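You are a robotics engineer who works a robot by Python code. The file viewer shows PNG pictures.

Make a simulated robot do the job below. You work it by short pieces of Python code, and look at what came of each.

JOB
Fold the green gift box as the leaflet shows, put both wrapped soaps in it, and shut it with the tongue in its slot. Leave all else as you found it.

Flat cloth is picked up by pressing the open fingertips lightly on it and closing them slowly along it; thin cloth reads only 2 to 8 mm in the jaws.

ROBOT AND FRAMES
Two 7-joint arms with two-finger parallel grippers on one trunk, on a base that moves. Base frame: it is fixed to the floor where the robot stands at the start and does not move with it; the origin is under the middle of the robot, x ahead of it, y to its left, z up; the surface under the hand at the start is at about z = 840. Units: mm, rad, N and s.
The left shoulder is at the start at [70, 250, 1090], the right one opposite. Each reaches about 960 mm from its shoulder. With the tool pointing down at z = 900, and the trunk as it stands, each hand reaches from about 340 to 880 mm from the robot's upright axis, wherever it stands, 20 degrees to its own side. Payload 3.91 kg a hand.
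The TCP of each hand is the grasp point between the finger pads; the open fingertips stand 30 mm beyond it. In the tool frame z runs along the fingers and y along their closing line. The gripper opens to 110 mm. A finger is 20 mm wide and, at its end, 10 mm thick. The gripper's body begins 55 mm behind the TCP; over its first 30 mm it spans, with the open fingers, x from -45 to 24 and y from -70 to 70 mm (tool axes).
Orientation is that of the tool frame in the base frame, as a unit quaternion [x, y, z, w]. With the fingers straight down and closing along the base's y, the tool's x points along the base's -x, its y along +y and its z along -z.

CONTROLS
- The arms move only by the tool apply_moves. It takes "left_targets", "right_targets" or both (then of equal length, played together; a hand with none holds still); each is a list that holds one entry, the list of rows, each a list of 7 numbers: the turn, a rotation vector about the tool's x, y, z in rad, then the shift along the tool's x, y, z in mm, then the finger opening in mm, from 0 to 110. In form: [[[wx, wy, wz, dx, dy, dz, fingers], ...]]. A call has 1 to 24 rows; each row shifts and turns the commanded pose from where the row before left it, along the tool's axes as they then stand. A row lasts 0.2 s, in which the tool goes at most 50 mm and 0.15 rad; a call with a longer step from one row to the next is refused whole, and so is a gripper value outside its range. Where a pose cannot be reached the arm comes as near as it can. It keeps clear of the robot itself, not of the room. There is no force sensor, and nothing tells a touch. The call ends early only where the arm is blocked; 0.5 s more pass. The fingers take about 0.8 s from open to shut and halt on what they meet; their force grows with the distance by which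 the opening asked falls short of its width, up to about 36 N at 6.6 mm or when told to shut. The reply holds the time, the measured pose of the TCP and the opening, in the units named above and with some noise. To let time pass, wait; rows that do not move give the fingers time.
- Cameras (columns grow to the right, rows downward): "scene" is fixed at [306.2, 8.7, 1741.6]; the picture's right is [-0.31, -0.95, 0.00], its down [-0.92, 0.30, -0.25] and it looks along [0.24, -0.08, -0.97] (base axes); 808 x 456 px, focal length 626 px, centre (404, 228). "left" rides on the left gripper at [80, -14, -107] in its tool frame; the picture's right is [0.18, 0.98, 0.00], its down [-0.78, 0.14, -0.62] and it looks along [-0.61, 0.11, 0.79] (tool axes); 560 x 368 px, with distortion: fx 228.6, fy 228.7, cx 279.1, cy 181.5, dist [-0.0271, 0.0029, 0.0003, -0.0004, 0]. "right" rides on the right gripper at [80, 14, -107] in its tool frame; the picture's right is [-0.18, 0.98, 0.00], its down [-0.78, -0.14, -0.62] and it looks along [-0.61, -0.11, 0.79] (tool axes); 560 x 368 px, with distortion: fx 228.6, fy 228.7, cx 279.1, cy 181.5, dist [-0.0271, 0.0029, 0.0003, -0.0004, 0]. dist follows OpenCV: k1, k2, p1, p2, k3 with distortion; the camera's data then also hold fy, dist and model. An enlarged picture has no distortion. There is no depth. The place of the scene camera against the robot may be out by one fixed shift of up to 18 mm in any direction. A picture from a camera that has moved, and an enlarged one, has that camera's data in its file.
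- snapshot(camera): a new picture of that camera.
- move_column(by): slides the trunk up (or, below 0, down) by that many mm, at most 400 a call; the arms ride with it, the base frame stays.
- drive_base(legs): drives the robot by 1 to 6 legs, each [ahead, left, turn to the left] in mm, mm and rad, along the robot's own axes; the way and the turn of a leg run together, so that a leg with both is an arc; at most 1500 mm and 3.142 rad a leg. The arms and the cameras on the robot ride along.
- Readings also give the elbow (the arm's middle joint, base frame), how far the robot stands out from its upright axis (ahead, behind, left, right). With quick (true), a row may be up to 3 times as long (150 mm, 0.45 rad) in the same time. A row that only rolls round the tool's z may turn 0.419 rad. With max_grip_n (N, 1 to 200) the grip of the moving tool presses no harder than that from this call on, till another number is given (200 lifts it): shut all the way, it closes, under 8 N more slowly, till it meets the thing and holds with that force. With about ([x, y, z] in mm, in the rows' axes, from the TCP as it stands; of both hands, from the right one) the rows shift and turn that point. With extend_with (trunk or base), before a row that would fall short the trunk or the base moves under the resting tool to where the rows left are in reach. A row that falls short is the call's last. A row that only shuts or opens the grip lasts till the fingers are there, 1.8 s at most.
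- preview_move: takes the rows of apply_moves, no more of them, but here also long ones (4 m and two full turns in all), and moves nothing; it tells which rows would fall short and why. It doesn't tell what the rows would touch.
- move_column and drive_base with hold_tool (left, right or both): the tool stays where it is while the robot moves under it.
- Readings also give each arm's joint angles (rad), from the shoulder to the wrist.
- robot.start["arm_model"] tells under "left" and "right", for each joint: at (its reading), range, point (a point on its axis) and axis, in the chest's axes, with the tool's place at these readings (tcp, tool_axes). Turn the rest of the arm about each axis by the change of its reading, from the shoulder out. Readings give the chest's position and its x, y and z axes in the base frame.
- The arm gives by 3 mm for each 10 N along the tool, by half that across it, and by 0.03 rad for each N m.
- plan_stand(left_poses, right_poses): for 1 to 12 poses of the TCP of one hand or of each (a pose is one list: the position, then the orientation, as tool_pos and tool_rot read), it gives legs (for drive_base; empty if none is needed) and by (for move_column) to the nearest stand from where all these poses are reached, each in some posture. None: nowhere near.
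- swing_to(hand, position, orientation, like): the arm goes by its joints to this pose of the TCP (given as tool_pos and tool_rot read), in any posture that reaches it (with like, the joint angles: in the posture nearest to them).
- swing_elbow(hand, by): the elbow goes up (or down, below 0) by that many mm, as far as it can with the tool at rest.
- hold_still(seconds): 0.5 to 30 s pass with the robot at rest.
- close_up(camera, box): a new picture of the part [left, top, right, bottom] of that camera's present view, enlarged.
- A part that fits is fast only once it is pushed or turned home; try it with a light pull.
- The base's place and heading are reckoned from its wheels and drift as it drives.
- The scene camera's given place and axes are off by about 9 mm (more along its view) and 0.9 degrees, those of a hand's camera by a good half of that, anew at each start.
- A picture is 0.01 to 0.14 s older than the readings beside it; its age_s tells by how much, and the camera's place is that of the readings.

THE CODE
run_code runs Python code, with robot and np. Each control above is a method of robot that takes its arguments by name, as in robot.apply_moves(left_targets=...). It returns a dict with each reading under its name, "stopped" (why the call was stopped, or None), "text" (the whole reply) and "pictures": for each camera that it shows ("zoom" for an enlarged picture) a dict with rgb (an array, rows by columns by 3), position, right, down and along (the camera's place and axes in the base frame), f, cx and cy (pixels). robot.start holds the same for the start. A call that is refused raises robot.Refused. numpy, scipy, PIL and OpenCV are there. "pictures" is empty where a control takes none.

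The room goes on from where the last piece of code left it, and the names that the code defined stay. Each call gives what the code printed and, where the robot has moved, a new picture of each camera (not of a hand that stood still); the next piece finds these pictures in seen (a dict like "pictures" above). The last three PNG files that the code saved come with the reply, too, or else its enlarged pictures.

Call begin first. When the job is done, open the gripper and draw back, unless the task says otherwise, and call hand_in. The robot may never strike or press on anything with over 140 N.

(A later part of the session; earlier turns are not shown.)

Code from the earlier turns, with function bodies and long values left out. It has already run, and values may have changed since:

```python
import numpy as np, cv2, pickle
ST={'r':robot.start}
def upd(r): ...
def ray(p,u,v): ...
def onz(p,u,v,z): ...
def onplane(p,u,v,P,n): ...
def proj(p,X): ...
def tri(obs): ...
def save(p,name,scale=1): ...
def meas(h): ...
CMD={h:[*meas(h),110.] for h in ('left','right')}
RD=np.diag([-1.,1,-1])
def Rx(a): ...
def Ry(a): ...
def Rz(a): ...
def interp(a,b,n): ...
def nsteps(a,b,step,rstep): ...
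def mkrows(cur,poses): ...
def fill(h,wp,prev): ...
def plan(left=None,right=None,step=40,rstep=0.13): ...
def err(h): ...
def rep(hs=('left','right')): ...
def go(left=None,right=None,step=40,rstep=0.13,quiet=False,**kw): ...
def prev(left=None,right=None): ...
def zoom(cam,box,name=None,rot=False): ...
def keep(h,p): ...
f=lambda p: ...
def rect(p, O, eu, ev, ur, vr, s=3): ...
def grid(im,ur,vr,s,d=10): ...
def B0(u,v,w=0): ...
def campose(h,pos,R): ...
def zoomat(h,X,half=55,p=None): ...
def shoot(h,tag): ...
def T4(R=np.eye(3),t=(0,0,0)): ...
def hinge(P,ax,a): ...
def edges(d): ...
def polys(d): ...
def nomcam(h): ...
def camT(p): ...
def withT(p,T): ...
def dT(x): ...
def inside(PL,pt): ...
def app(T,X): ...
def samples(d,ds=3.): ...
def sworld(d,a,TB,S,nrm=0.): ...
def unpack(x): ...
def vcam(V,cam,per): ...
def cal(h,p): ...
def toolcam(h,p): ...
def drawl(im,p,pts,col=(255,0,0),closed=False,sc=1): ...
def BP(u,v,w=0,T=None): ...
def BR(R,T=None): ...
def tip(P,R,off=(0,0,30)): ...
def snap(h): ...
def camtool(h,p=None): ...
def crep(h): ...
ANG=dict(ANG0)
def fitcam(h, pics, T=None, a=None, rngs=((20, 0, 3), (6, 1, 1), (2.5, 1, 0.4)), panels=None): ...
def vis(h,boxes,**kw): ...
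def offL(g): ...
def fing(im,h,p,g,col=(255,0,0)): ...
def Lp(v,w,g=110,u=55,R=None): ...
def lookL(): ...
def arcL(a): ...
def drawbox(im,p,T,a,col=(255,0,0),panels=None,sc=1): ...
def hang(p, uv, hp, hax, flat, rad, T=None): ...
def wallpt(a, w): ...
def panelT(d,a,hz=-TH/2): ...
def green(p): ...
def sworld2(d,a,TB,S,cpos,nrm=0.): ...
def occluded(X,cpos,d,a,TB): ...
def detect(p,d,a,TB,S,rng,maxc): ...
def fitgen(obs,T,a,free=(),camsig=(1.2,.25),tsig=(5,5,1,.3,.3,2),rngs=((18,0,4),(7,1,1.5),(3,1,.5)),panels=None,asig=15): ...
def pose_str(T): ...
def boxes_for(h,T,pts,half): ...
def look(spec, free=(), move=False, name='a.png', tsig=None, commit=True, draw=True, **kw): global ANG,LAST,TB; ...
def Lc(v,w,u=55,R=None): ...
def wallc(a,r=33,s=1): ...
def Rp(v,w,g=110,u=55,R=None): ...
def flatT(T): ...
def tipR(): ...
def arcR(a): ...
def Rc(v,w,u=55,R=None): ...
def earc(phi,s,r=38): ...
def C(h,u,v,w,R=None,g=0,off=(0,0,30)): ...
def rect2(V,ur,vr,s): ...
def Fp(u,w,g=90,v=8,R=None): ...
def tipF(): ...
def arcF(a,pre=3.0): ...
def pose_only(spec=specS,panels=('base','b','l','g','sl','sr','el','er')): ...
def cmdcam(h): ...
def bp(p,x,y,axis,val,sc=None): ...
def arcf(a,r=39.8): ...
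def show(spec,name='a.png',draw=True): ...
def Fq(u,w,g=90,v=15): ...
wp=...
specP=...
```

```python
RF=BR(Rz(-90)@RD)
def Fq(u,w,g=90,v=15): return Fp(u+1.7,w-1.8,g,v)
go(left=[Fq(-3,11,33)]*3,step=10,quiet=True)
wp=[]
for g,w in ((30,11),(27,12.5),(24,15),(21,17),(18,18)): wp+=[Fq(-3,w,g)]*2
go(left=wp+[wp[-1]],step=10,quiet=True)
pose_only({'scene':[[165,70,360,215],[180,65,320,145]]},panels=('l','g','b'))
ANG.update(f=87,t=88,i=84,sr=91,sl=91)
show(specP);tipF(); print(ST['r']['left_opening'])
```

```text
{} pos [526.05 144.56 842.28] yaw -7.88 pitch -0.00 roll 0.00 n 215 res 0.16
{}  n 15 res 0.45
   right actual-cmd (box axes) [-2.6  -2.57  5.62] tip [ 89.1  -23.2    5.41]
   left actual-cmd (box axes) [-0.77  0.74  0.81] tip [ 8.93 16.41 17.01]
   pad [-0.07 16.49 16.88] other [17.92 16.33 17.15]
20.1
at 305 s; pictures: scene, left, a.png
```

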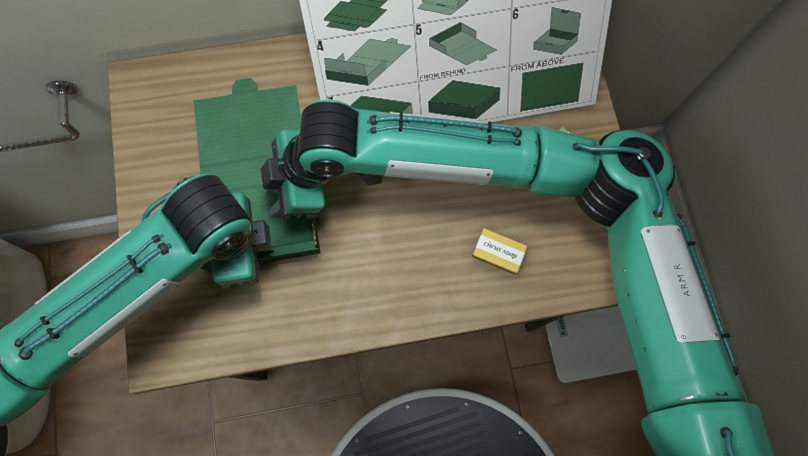

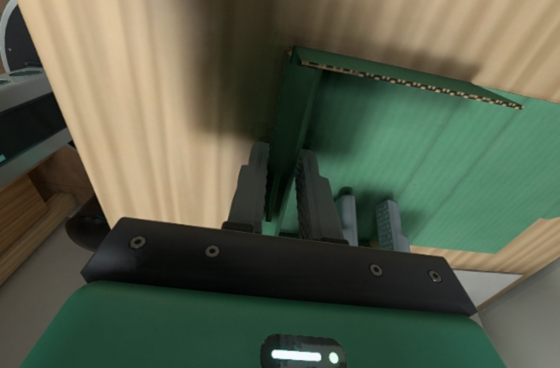

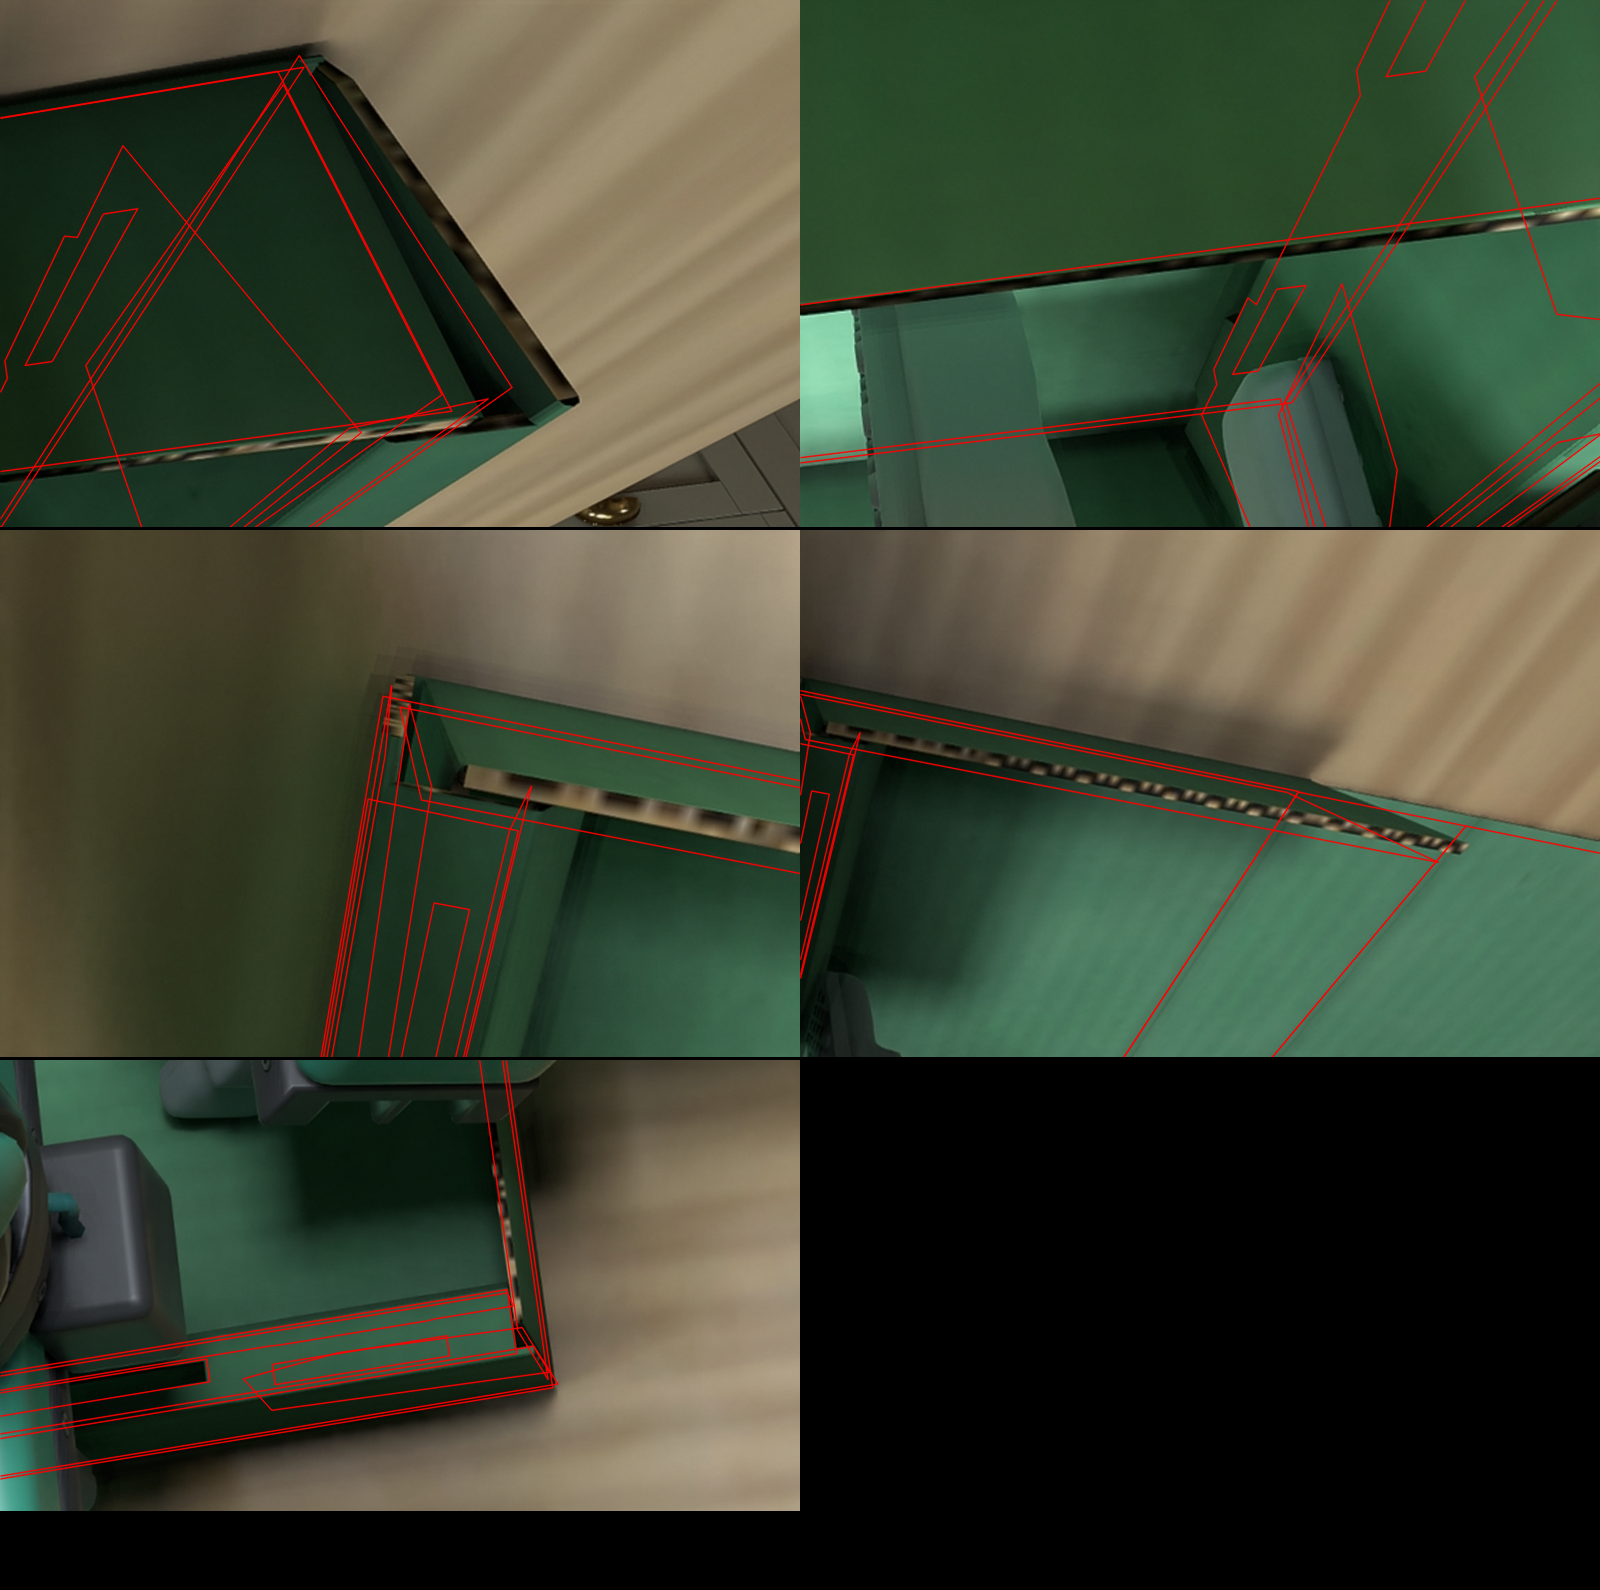

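```python
wp=[]
for g,w in ((24,16),(30,15),(36,14),(44,13)): wp+=[Fq(-5,w,g)]*2
go(left=wp,step=10,quiet=True)
pose_only({'scene':[[165,70,360,215],[180,65,320,145]]},panels=('l','g','b'))
RF=BR(Rz(-90)@RD)
ANG.update(f=84,t=97,i=50,sr=91,sl=89)
show(specP,name='b.png');tipF()
```

```text
{} pos [526.05 144.49 842.29] yaw -7.89 pitch -0.00 roll 0.00 n 215 res 0.18
{}  n 117 res 0.57
   right actual-cmd (box axes) [-2.58 -2.69  4.94] tip [ 89.16 -23.27   4.71]
   left actual-cmd (box axes) [-3.25  0.63  1.37] tip [15.39 15.45 12.57]
   pad [-6.6  15.78 12.6 ] other [37.39 15.12 12.55]
at 307 s; pictures: scene, left, b.png
```

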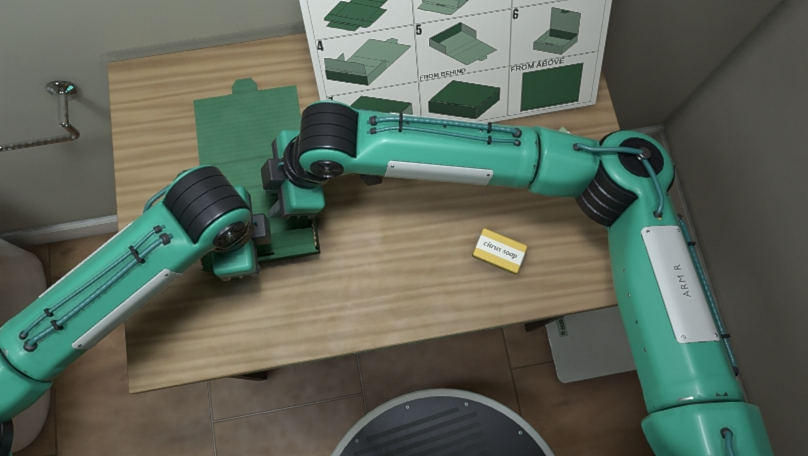

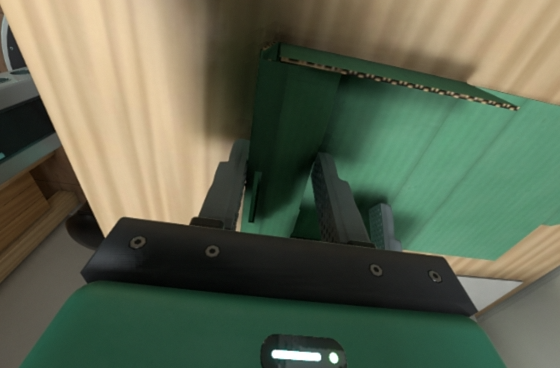

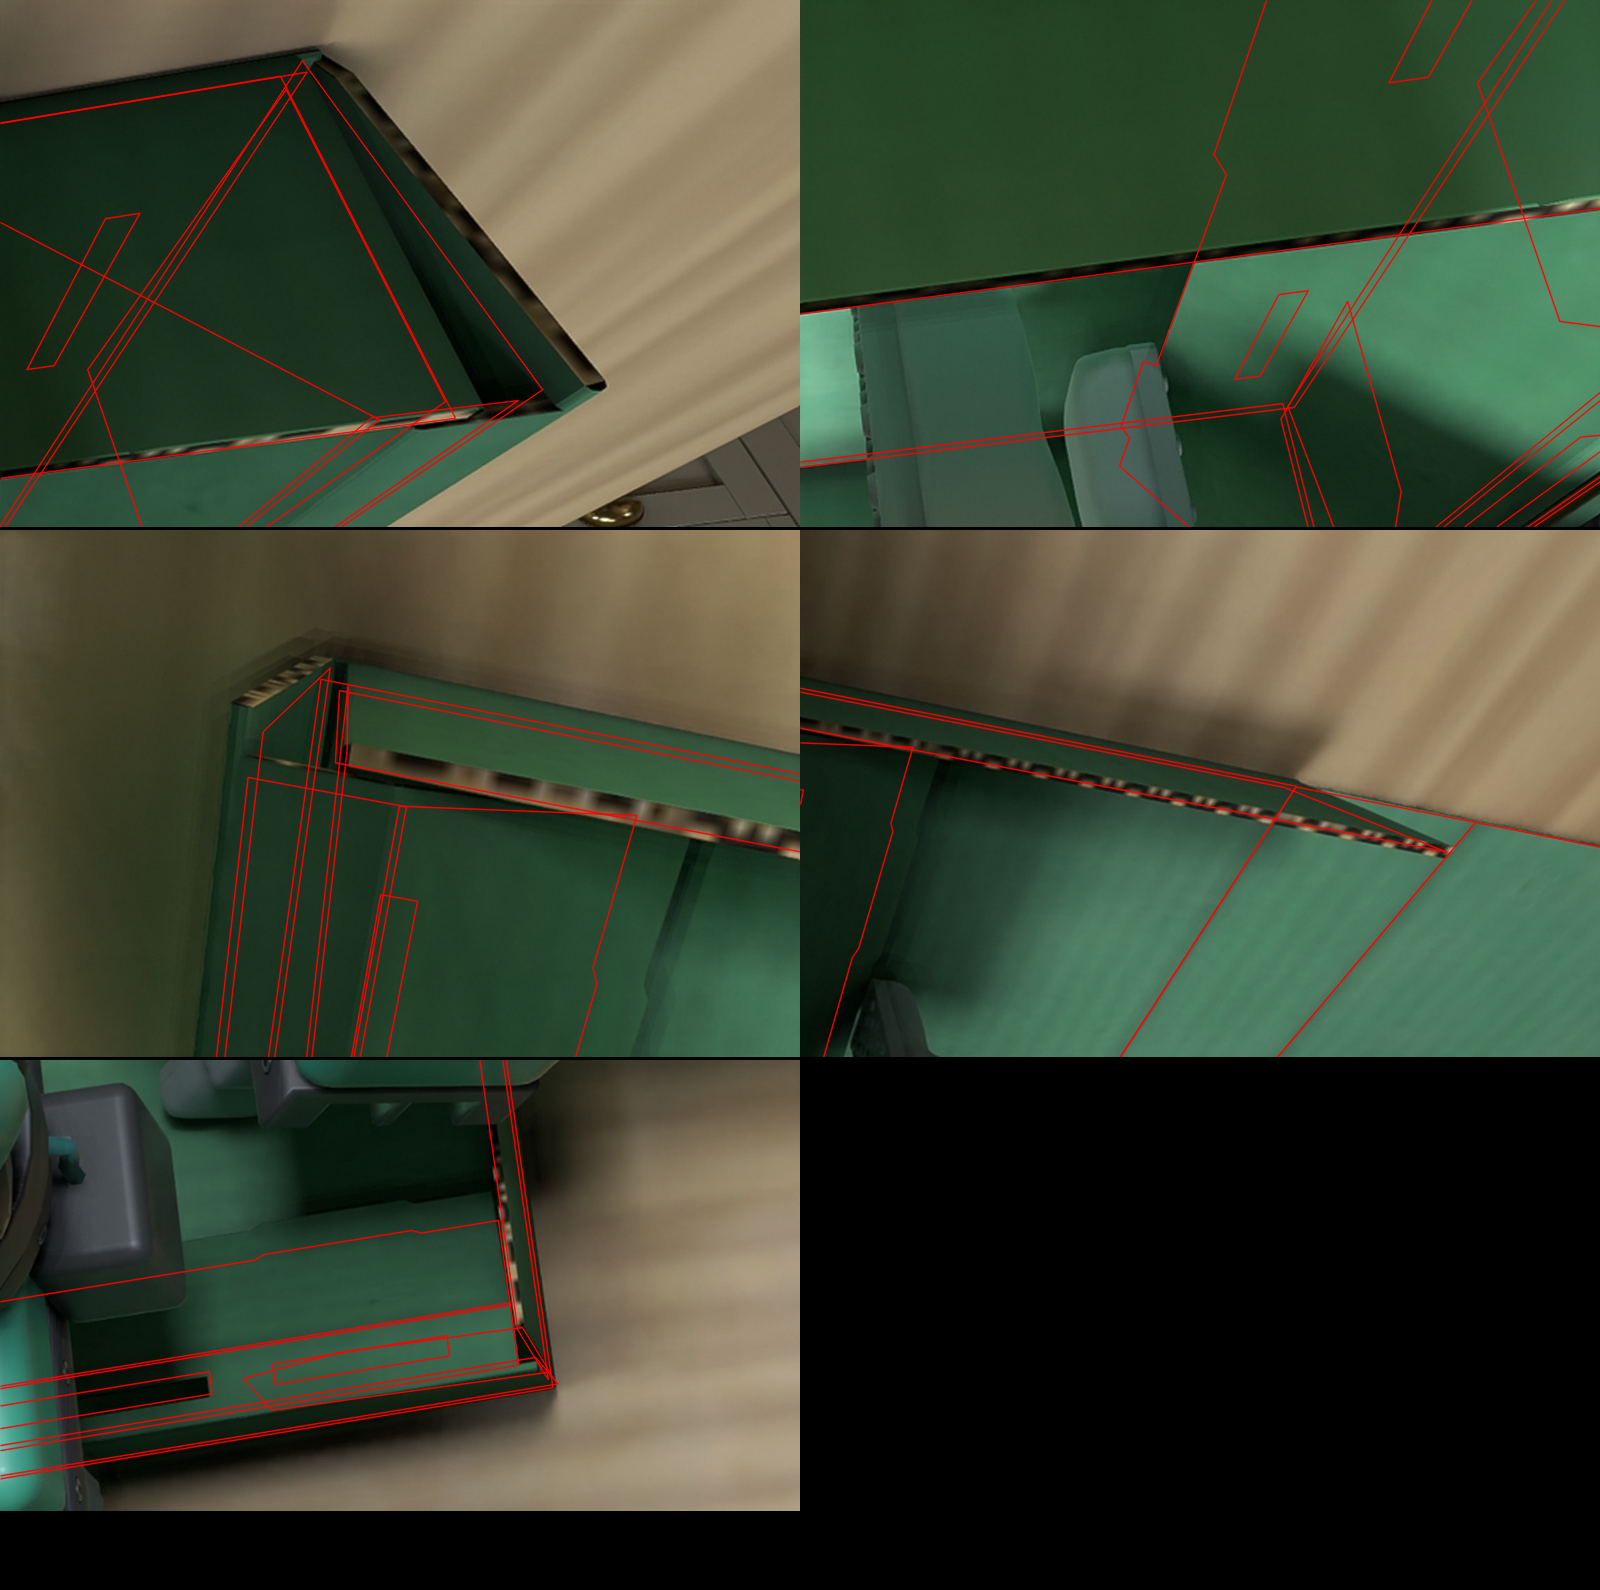

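```python
def Fq(u,w,g=90,v=15): return Fp(u+2.0,w-1.5,g,v)
go(left=[Fq(-4,13,50)]*3+[Fq(-4,9,50)]*2,step=10,quiet=True)
wp=[]
for g,w in ((44,9),(40,7.5),(36,4.5),(32,2),(28,0.7),(24,0.5),(20,0.5)): wp+=[Fq(-3,w,g)]*2
go(left=wp+[wp[-1]],step=10,quiet=True)
pose_only({'scene':[[165,70,360,215],[180,65,320,145]]},panels=('l','g','b'))
ANG.update(f=87,t=88,i=86,sr=90,sl=89)
show(specP);tipF(); print(ST['r']['left_opening'])
```

```text
{} pos [525.87 144.34 842.29] yaw -7.80 pitch -0.00 roll 0.00 n 218 res 0.18
{}  n 101 res 0.59
   right actual-cmd (box axes) [-2.69 -2.78  4.6 ] tip [ 89.18 -23.3    4.37]
   left actual-cmd (box axes) [-0.21  0.01  5.78] tip [ 9.64 14.98  4.79]
   pad [-0.35 15.05  4.56] other [19.64 14.92  5.01]
21.6
at 311 s; pictures: scene, left, a.png
```

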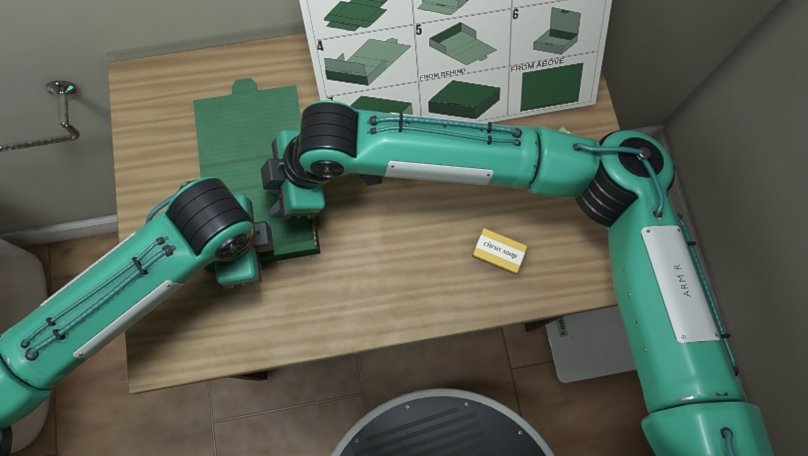

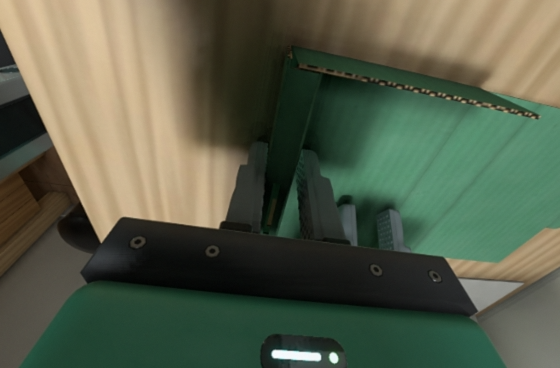

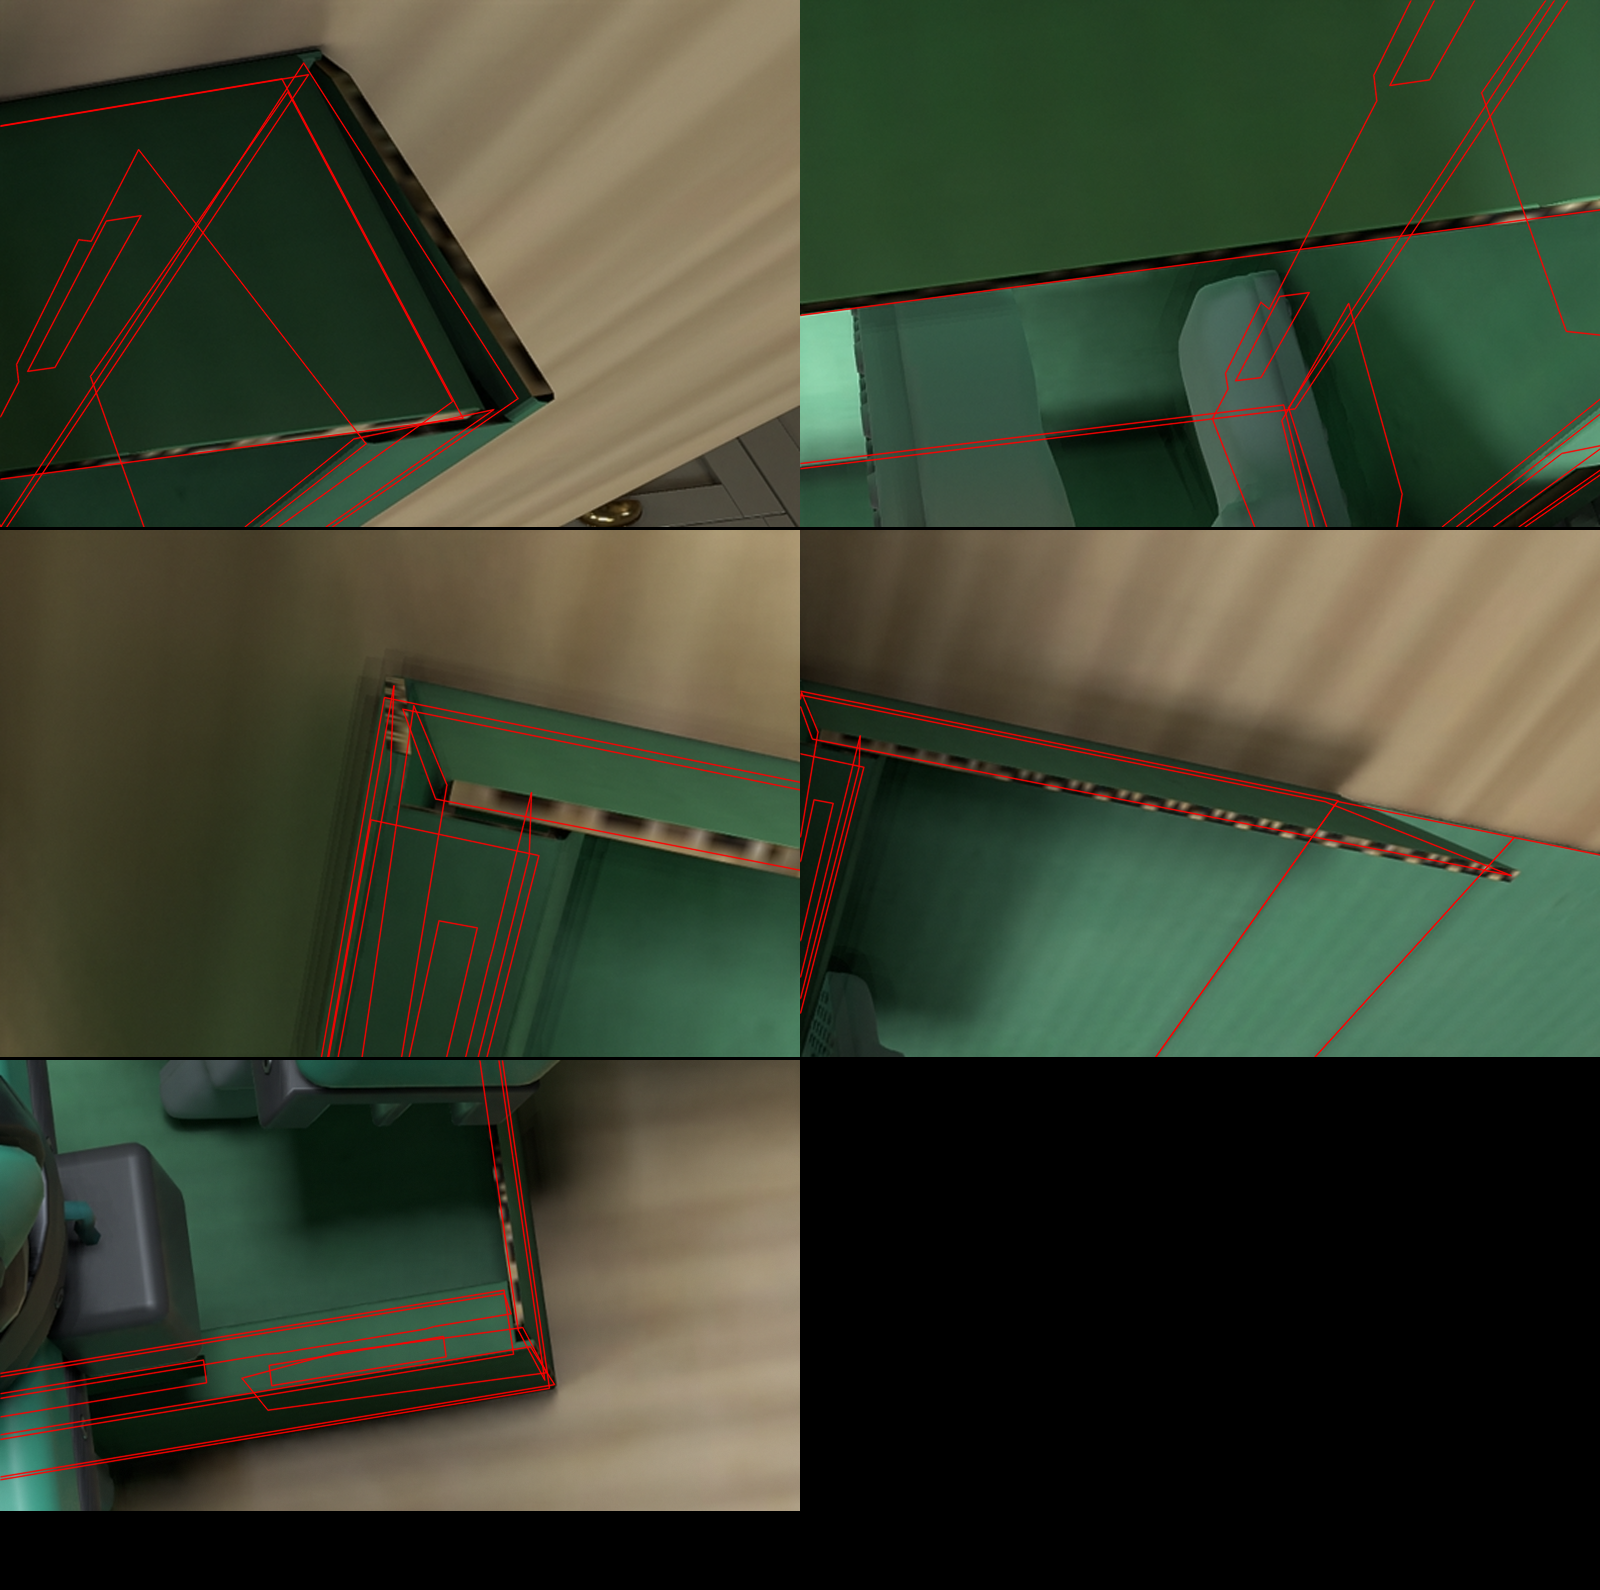

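```python
go(left=[Fq(-3,5.5,20)]*3,step=10,quiet=True); print(ST['r']['left_opening'],err('left')[0])
go(left=[Fq(-3,6.5,17)]*4,step=10,quiet=True); print(ST['r']['left_opening'],err('left')[0])
pose_only({'scene':[[165,70,360,215],[180,65,320,145]]},panels=('l','g','b'))
ANG.update(f=87,t=86,i=92)
show(specP,draw=False);tipF()
```

```text
20.9 [-0.02 -0.26  2.51]
18.1 [-1.64 -0.37  1.21]
{} pos [525.75 144.31 842.29] yaw -7.73 pitch -0.00 roll 0.00 n 218 res 0.19
{}  n 111 res 0.56
   right actual-cmd (box axes) [-2.82 -2.74  4.64] tip [ 89.11 -23.36   4.4 ]
   left actual-cmd (box axes) [-1.13  0.15  1.23] tip [ 6.73 15.    6.23]
   pad [-1.77 15.07  6.17] other [15.23 14.93  6.29]
at 313 s; pictures: scene, left, a.png
```

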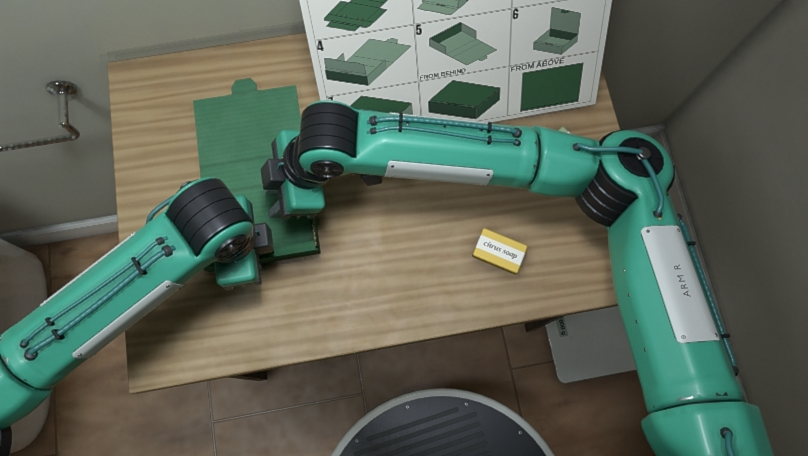

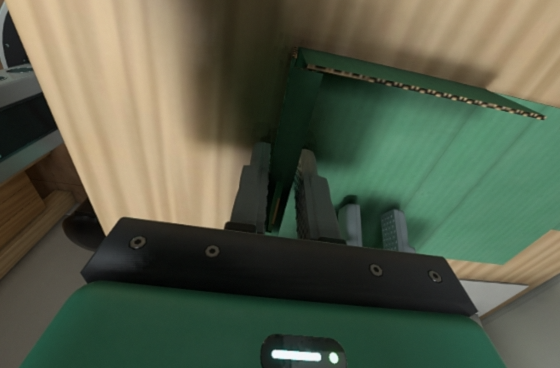

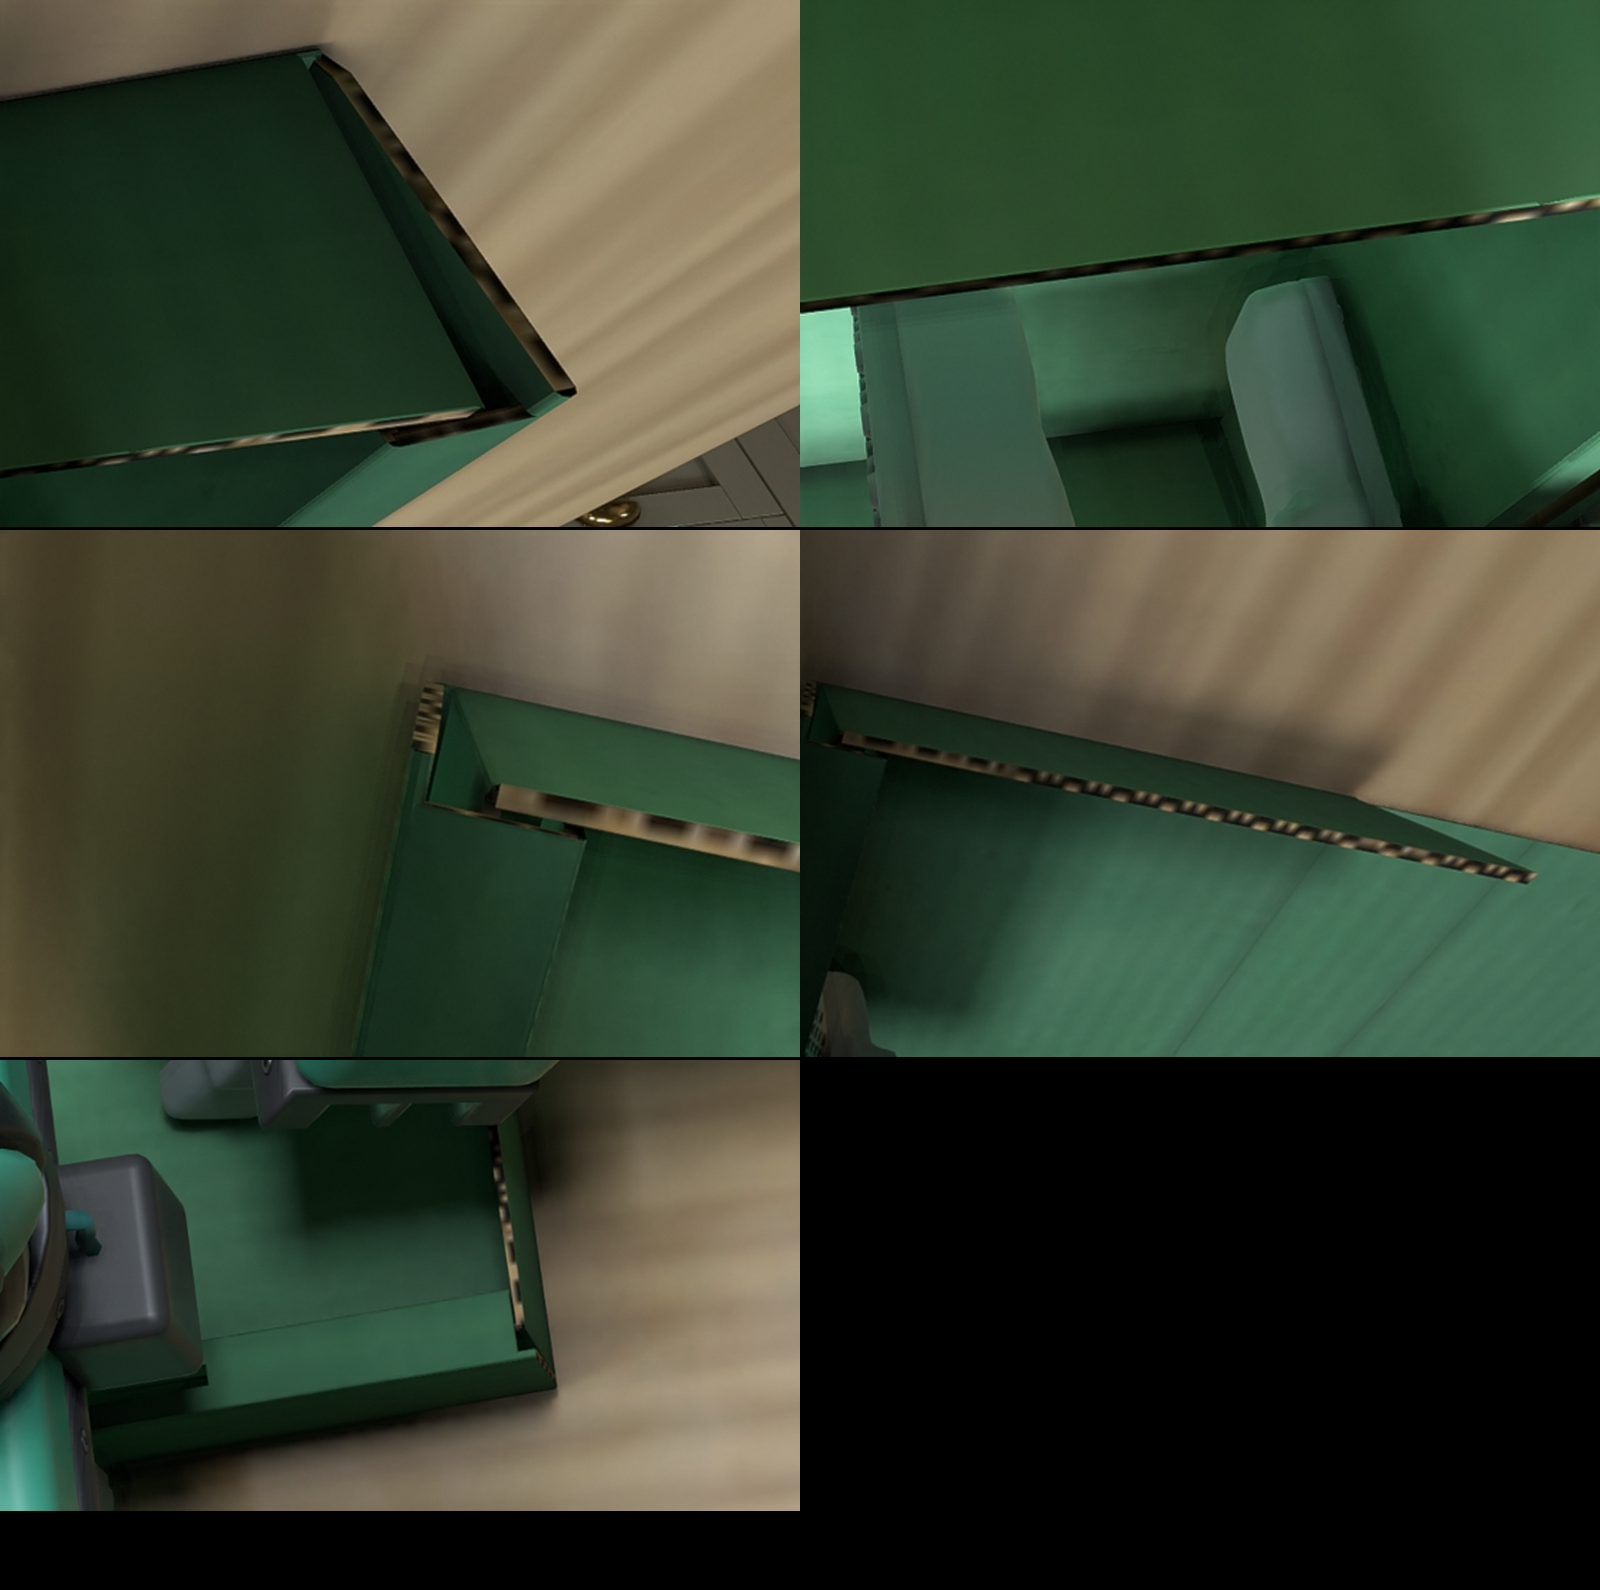

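```python
go(left=[Fq(-3,6.5,13.5)]*5,step=10,quiet=True); print(ST['r']['left_opening'],err('left')[0])
specQ={'right':[[400,100,520,180],[290,130,420,215]],'left':[[250,35,350,100]],'scene':[[265,220,335,262]]}
ims=[zoom(h,b)['rgb'] for h,bs in specQ.items() for b in bs]
def mosaic(ims,name,w=800,h=526,gain=1.0):
    ims=[np.clip(cv2.resize(i,(w,int(round(w*i.shape[0]/i.shape[1]))),interpolation=cv2.INTER_CUBIC)*gain,0,255).astype(np.uint8) for i in ims]
    T=[]
    for i in ims:
        o=np.zeros((530,w,3),np.uint8); o[:min(530,i.shape[0])]=i[:530]; T.append(o)
    if len(T)%2: T.append(T[0]*0)
    save(np.vstack([np.hstack(T[i:i+2]) for i in range(0,len(T),2)]),name)
mosaic(ims,'a.png',gain=1.5)
```

```text
15.5 [-1.07 -0.08  0.81]
at 314 s; pictures: scene, a.png
```

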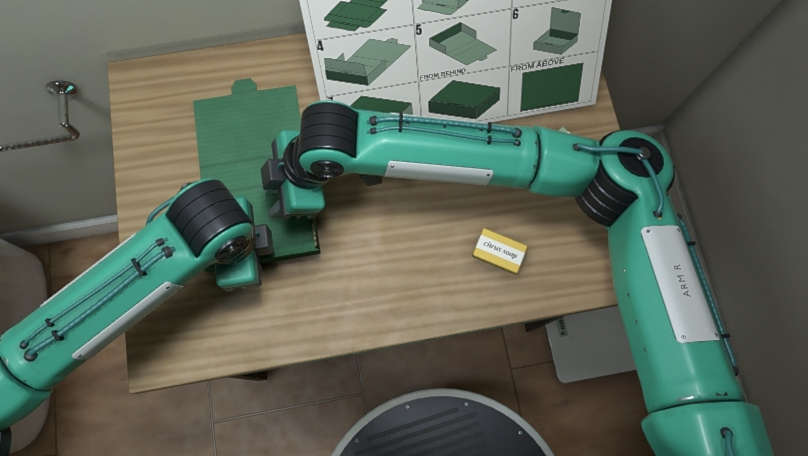

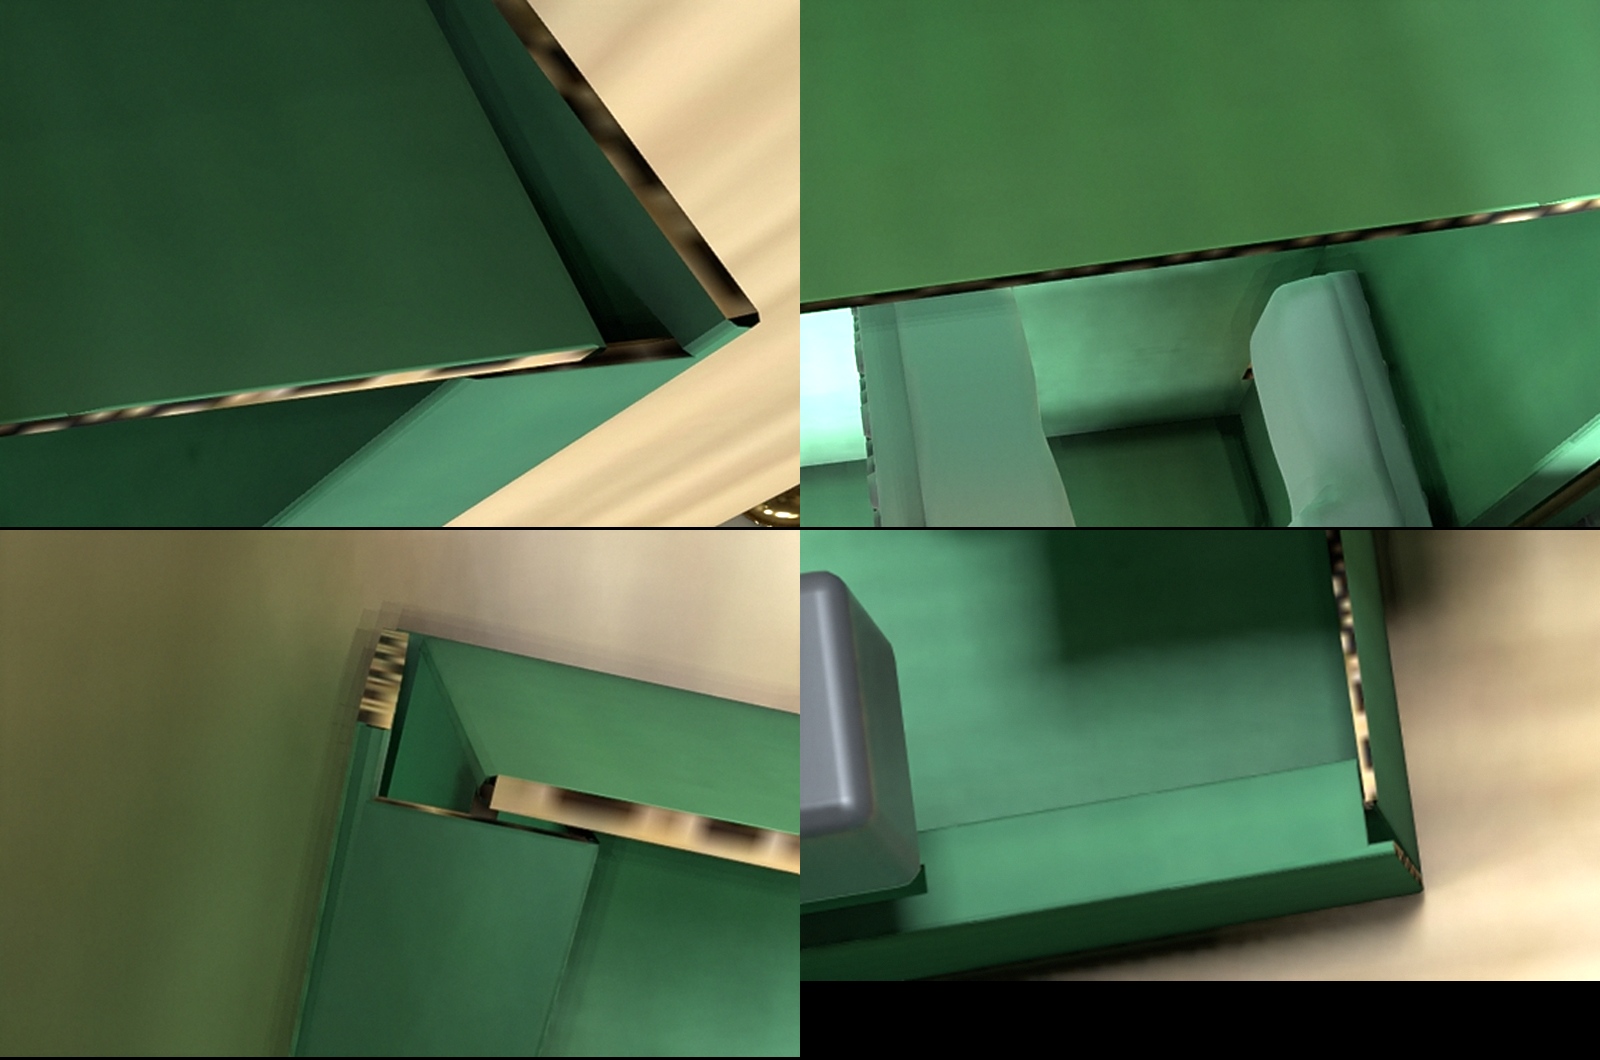

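```python
go(left=[Fq(-1.2,5.5,13.5)]*3,step=10,quiet=True); print(ST['r']['left_opening'],err('left')[0])
upd(robot.hold_still(seconds=30)); upd(robot.hold_still(seconds=30))
ims=[zoom(h,b)['rgb'] for h,bs in specQ.items() for b in bs]; mosaic(ims,'b.png',gain=1.5)
R_=CMD['left'][1];P_=CMD['left'][0].copy()
go(left=[(P_,R_,g) for g in (18,18,22,22,28,28,36,36,44,44)],quiet=True)
upd(robot.hold_still(seconds=3))
ims=[zoom(h,b)['rgb'] for h,bs in specQ.items() for b in bs]; mosaic(ims,'a.png',gain=1.5)
```

```text
14.6 [-2.35  0.16  1.81]
at 380 s; pictures: scene, left, b.png, a.png
```

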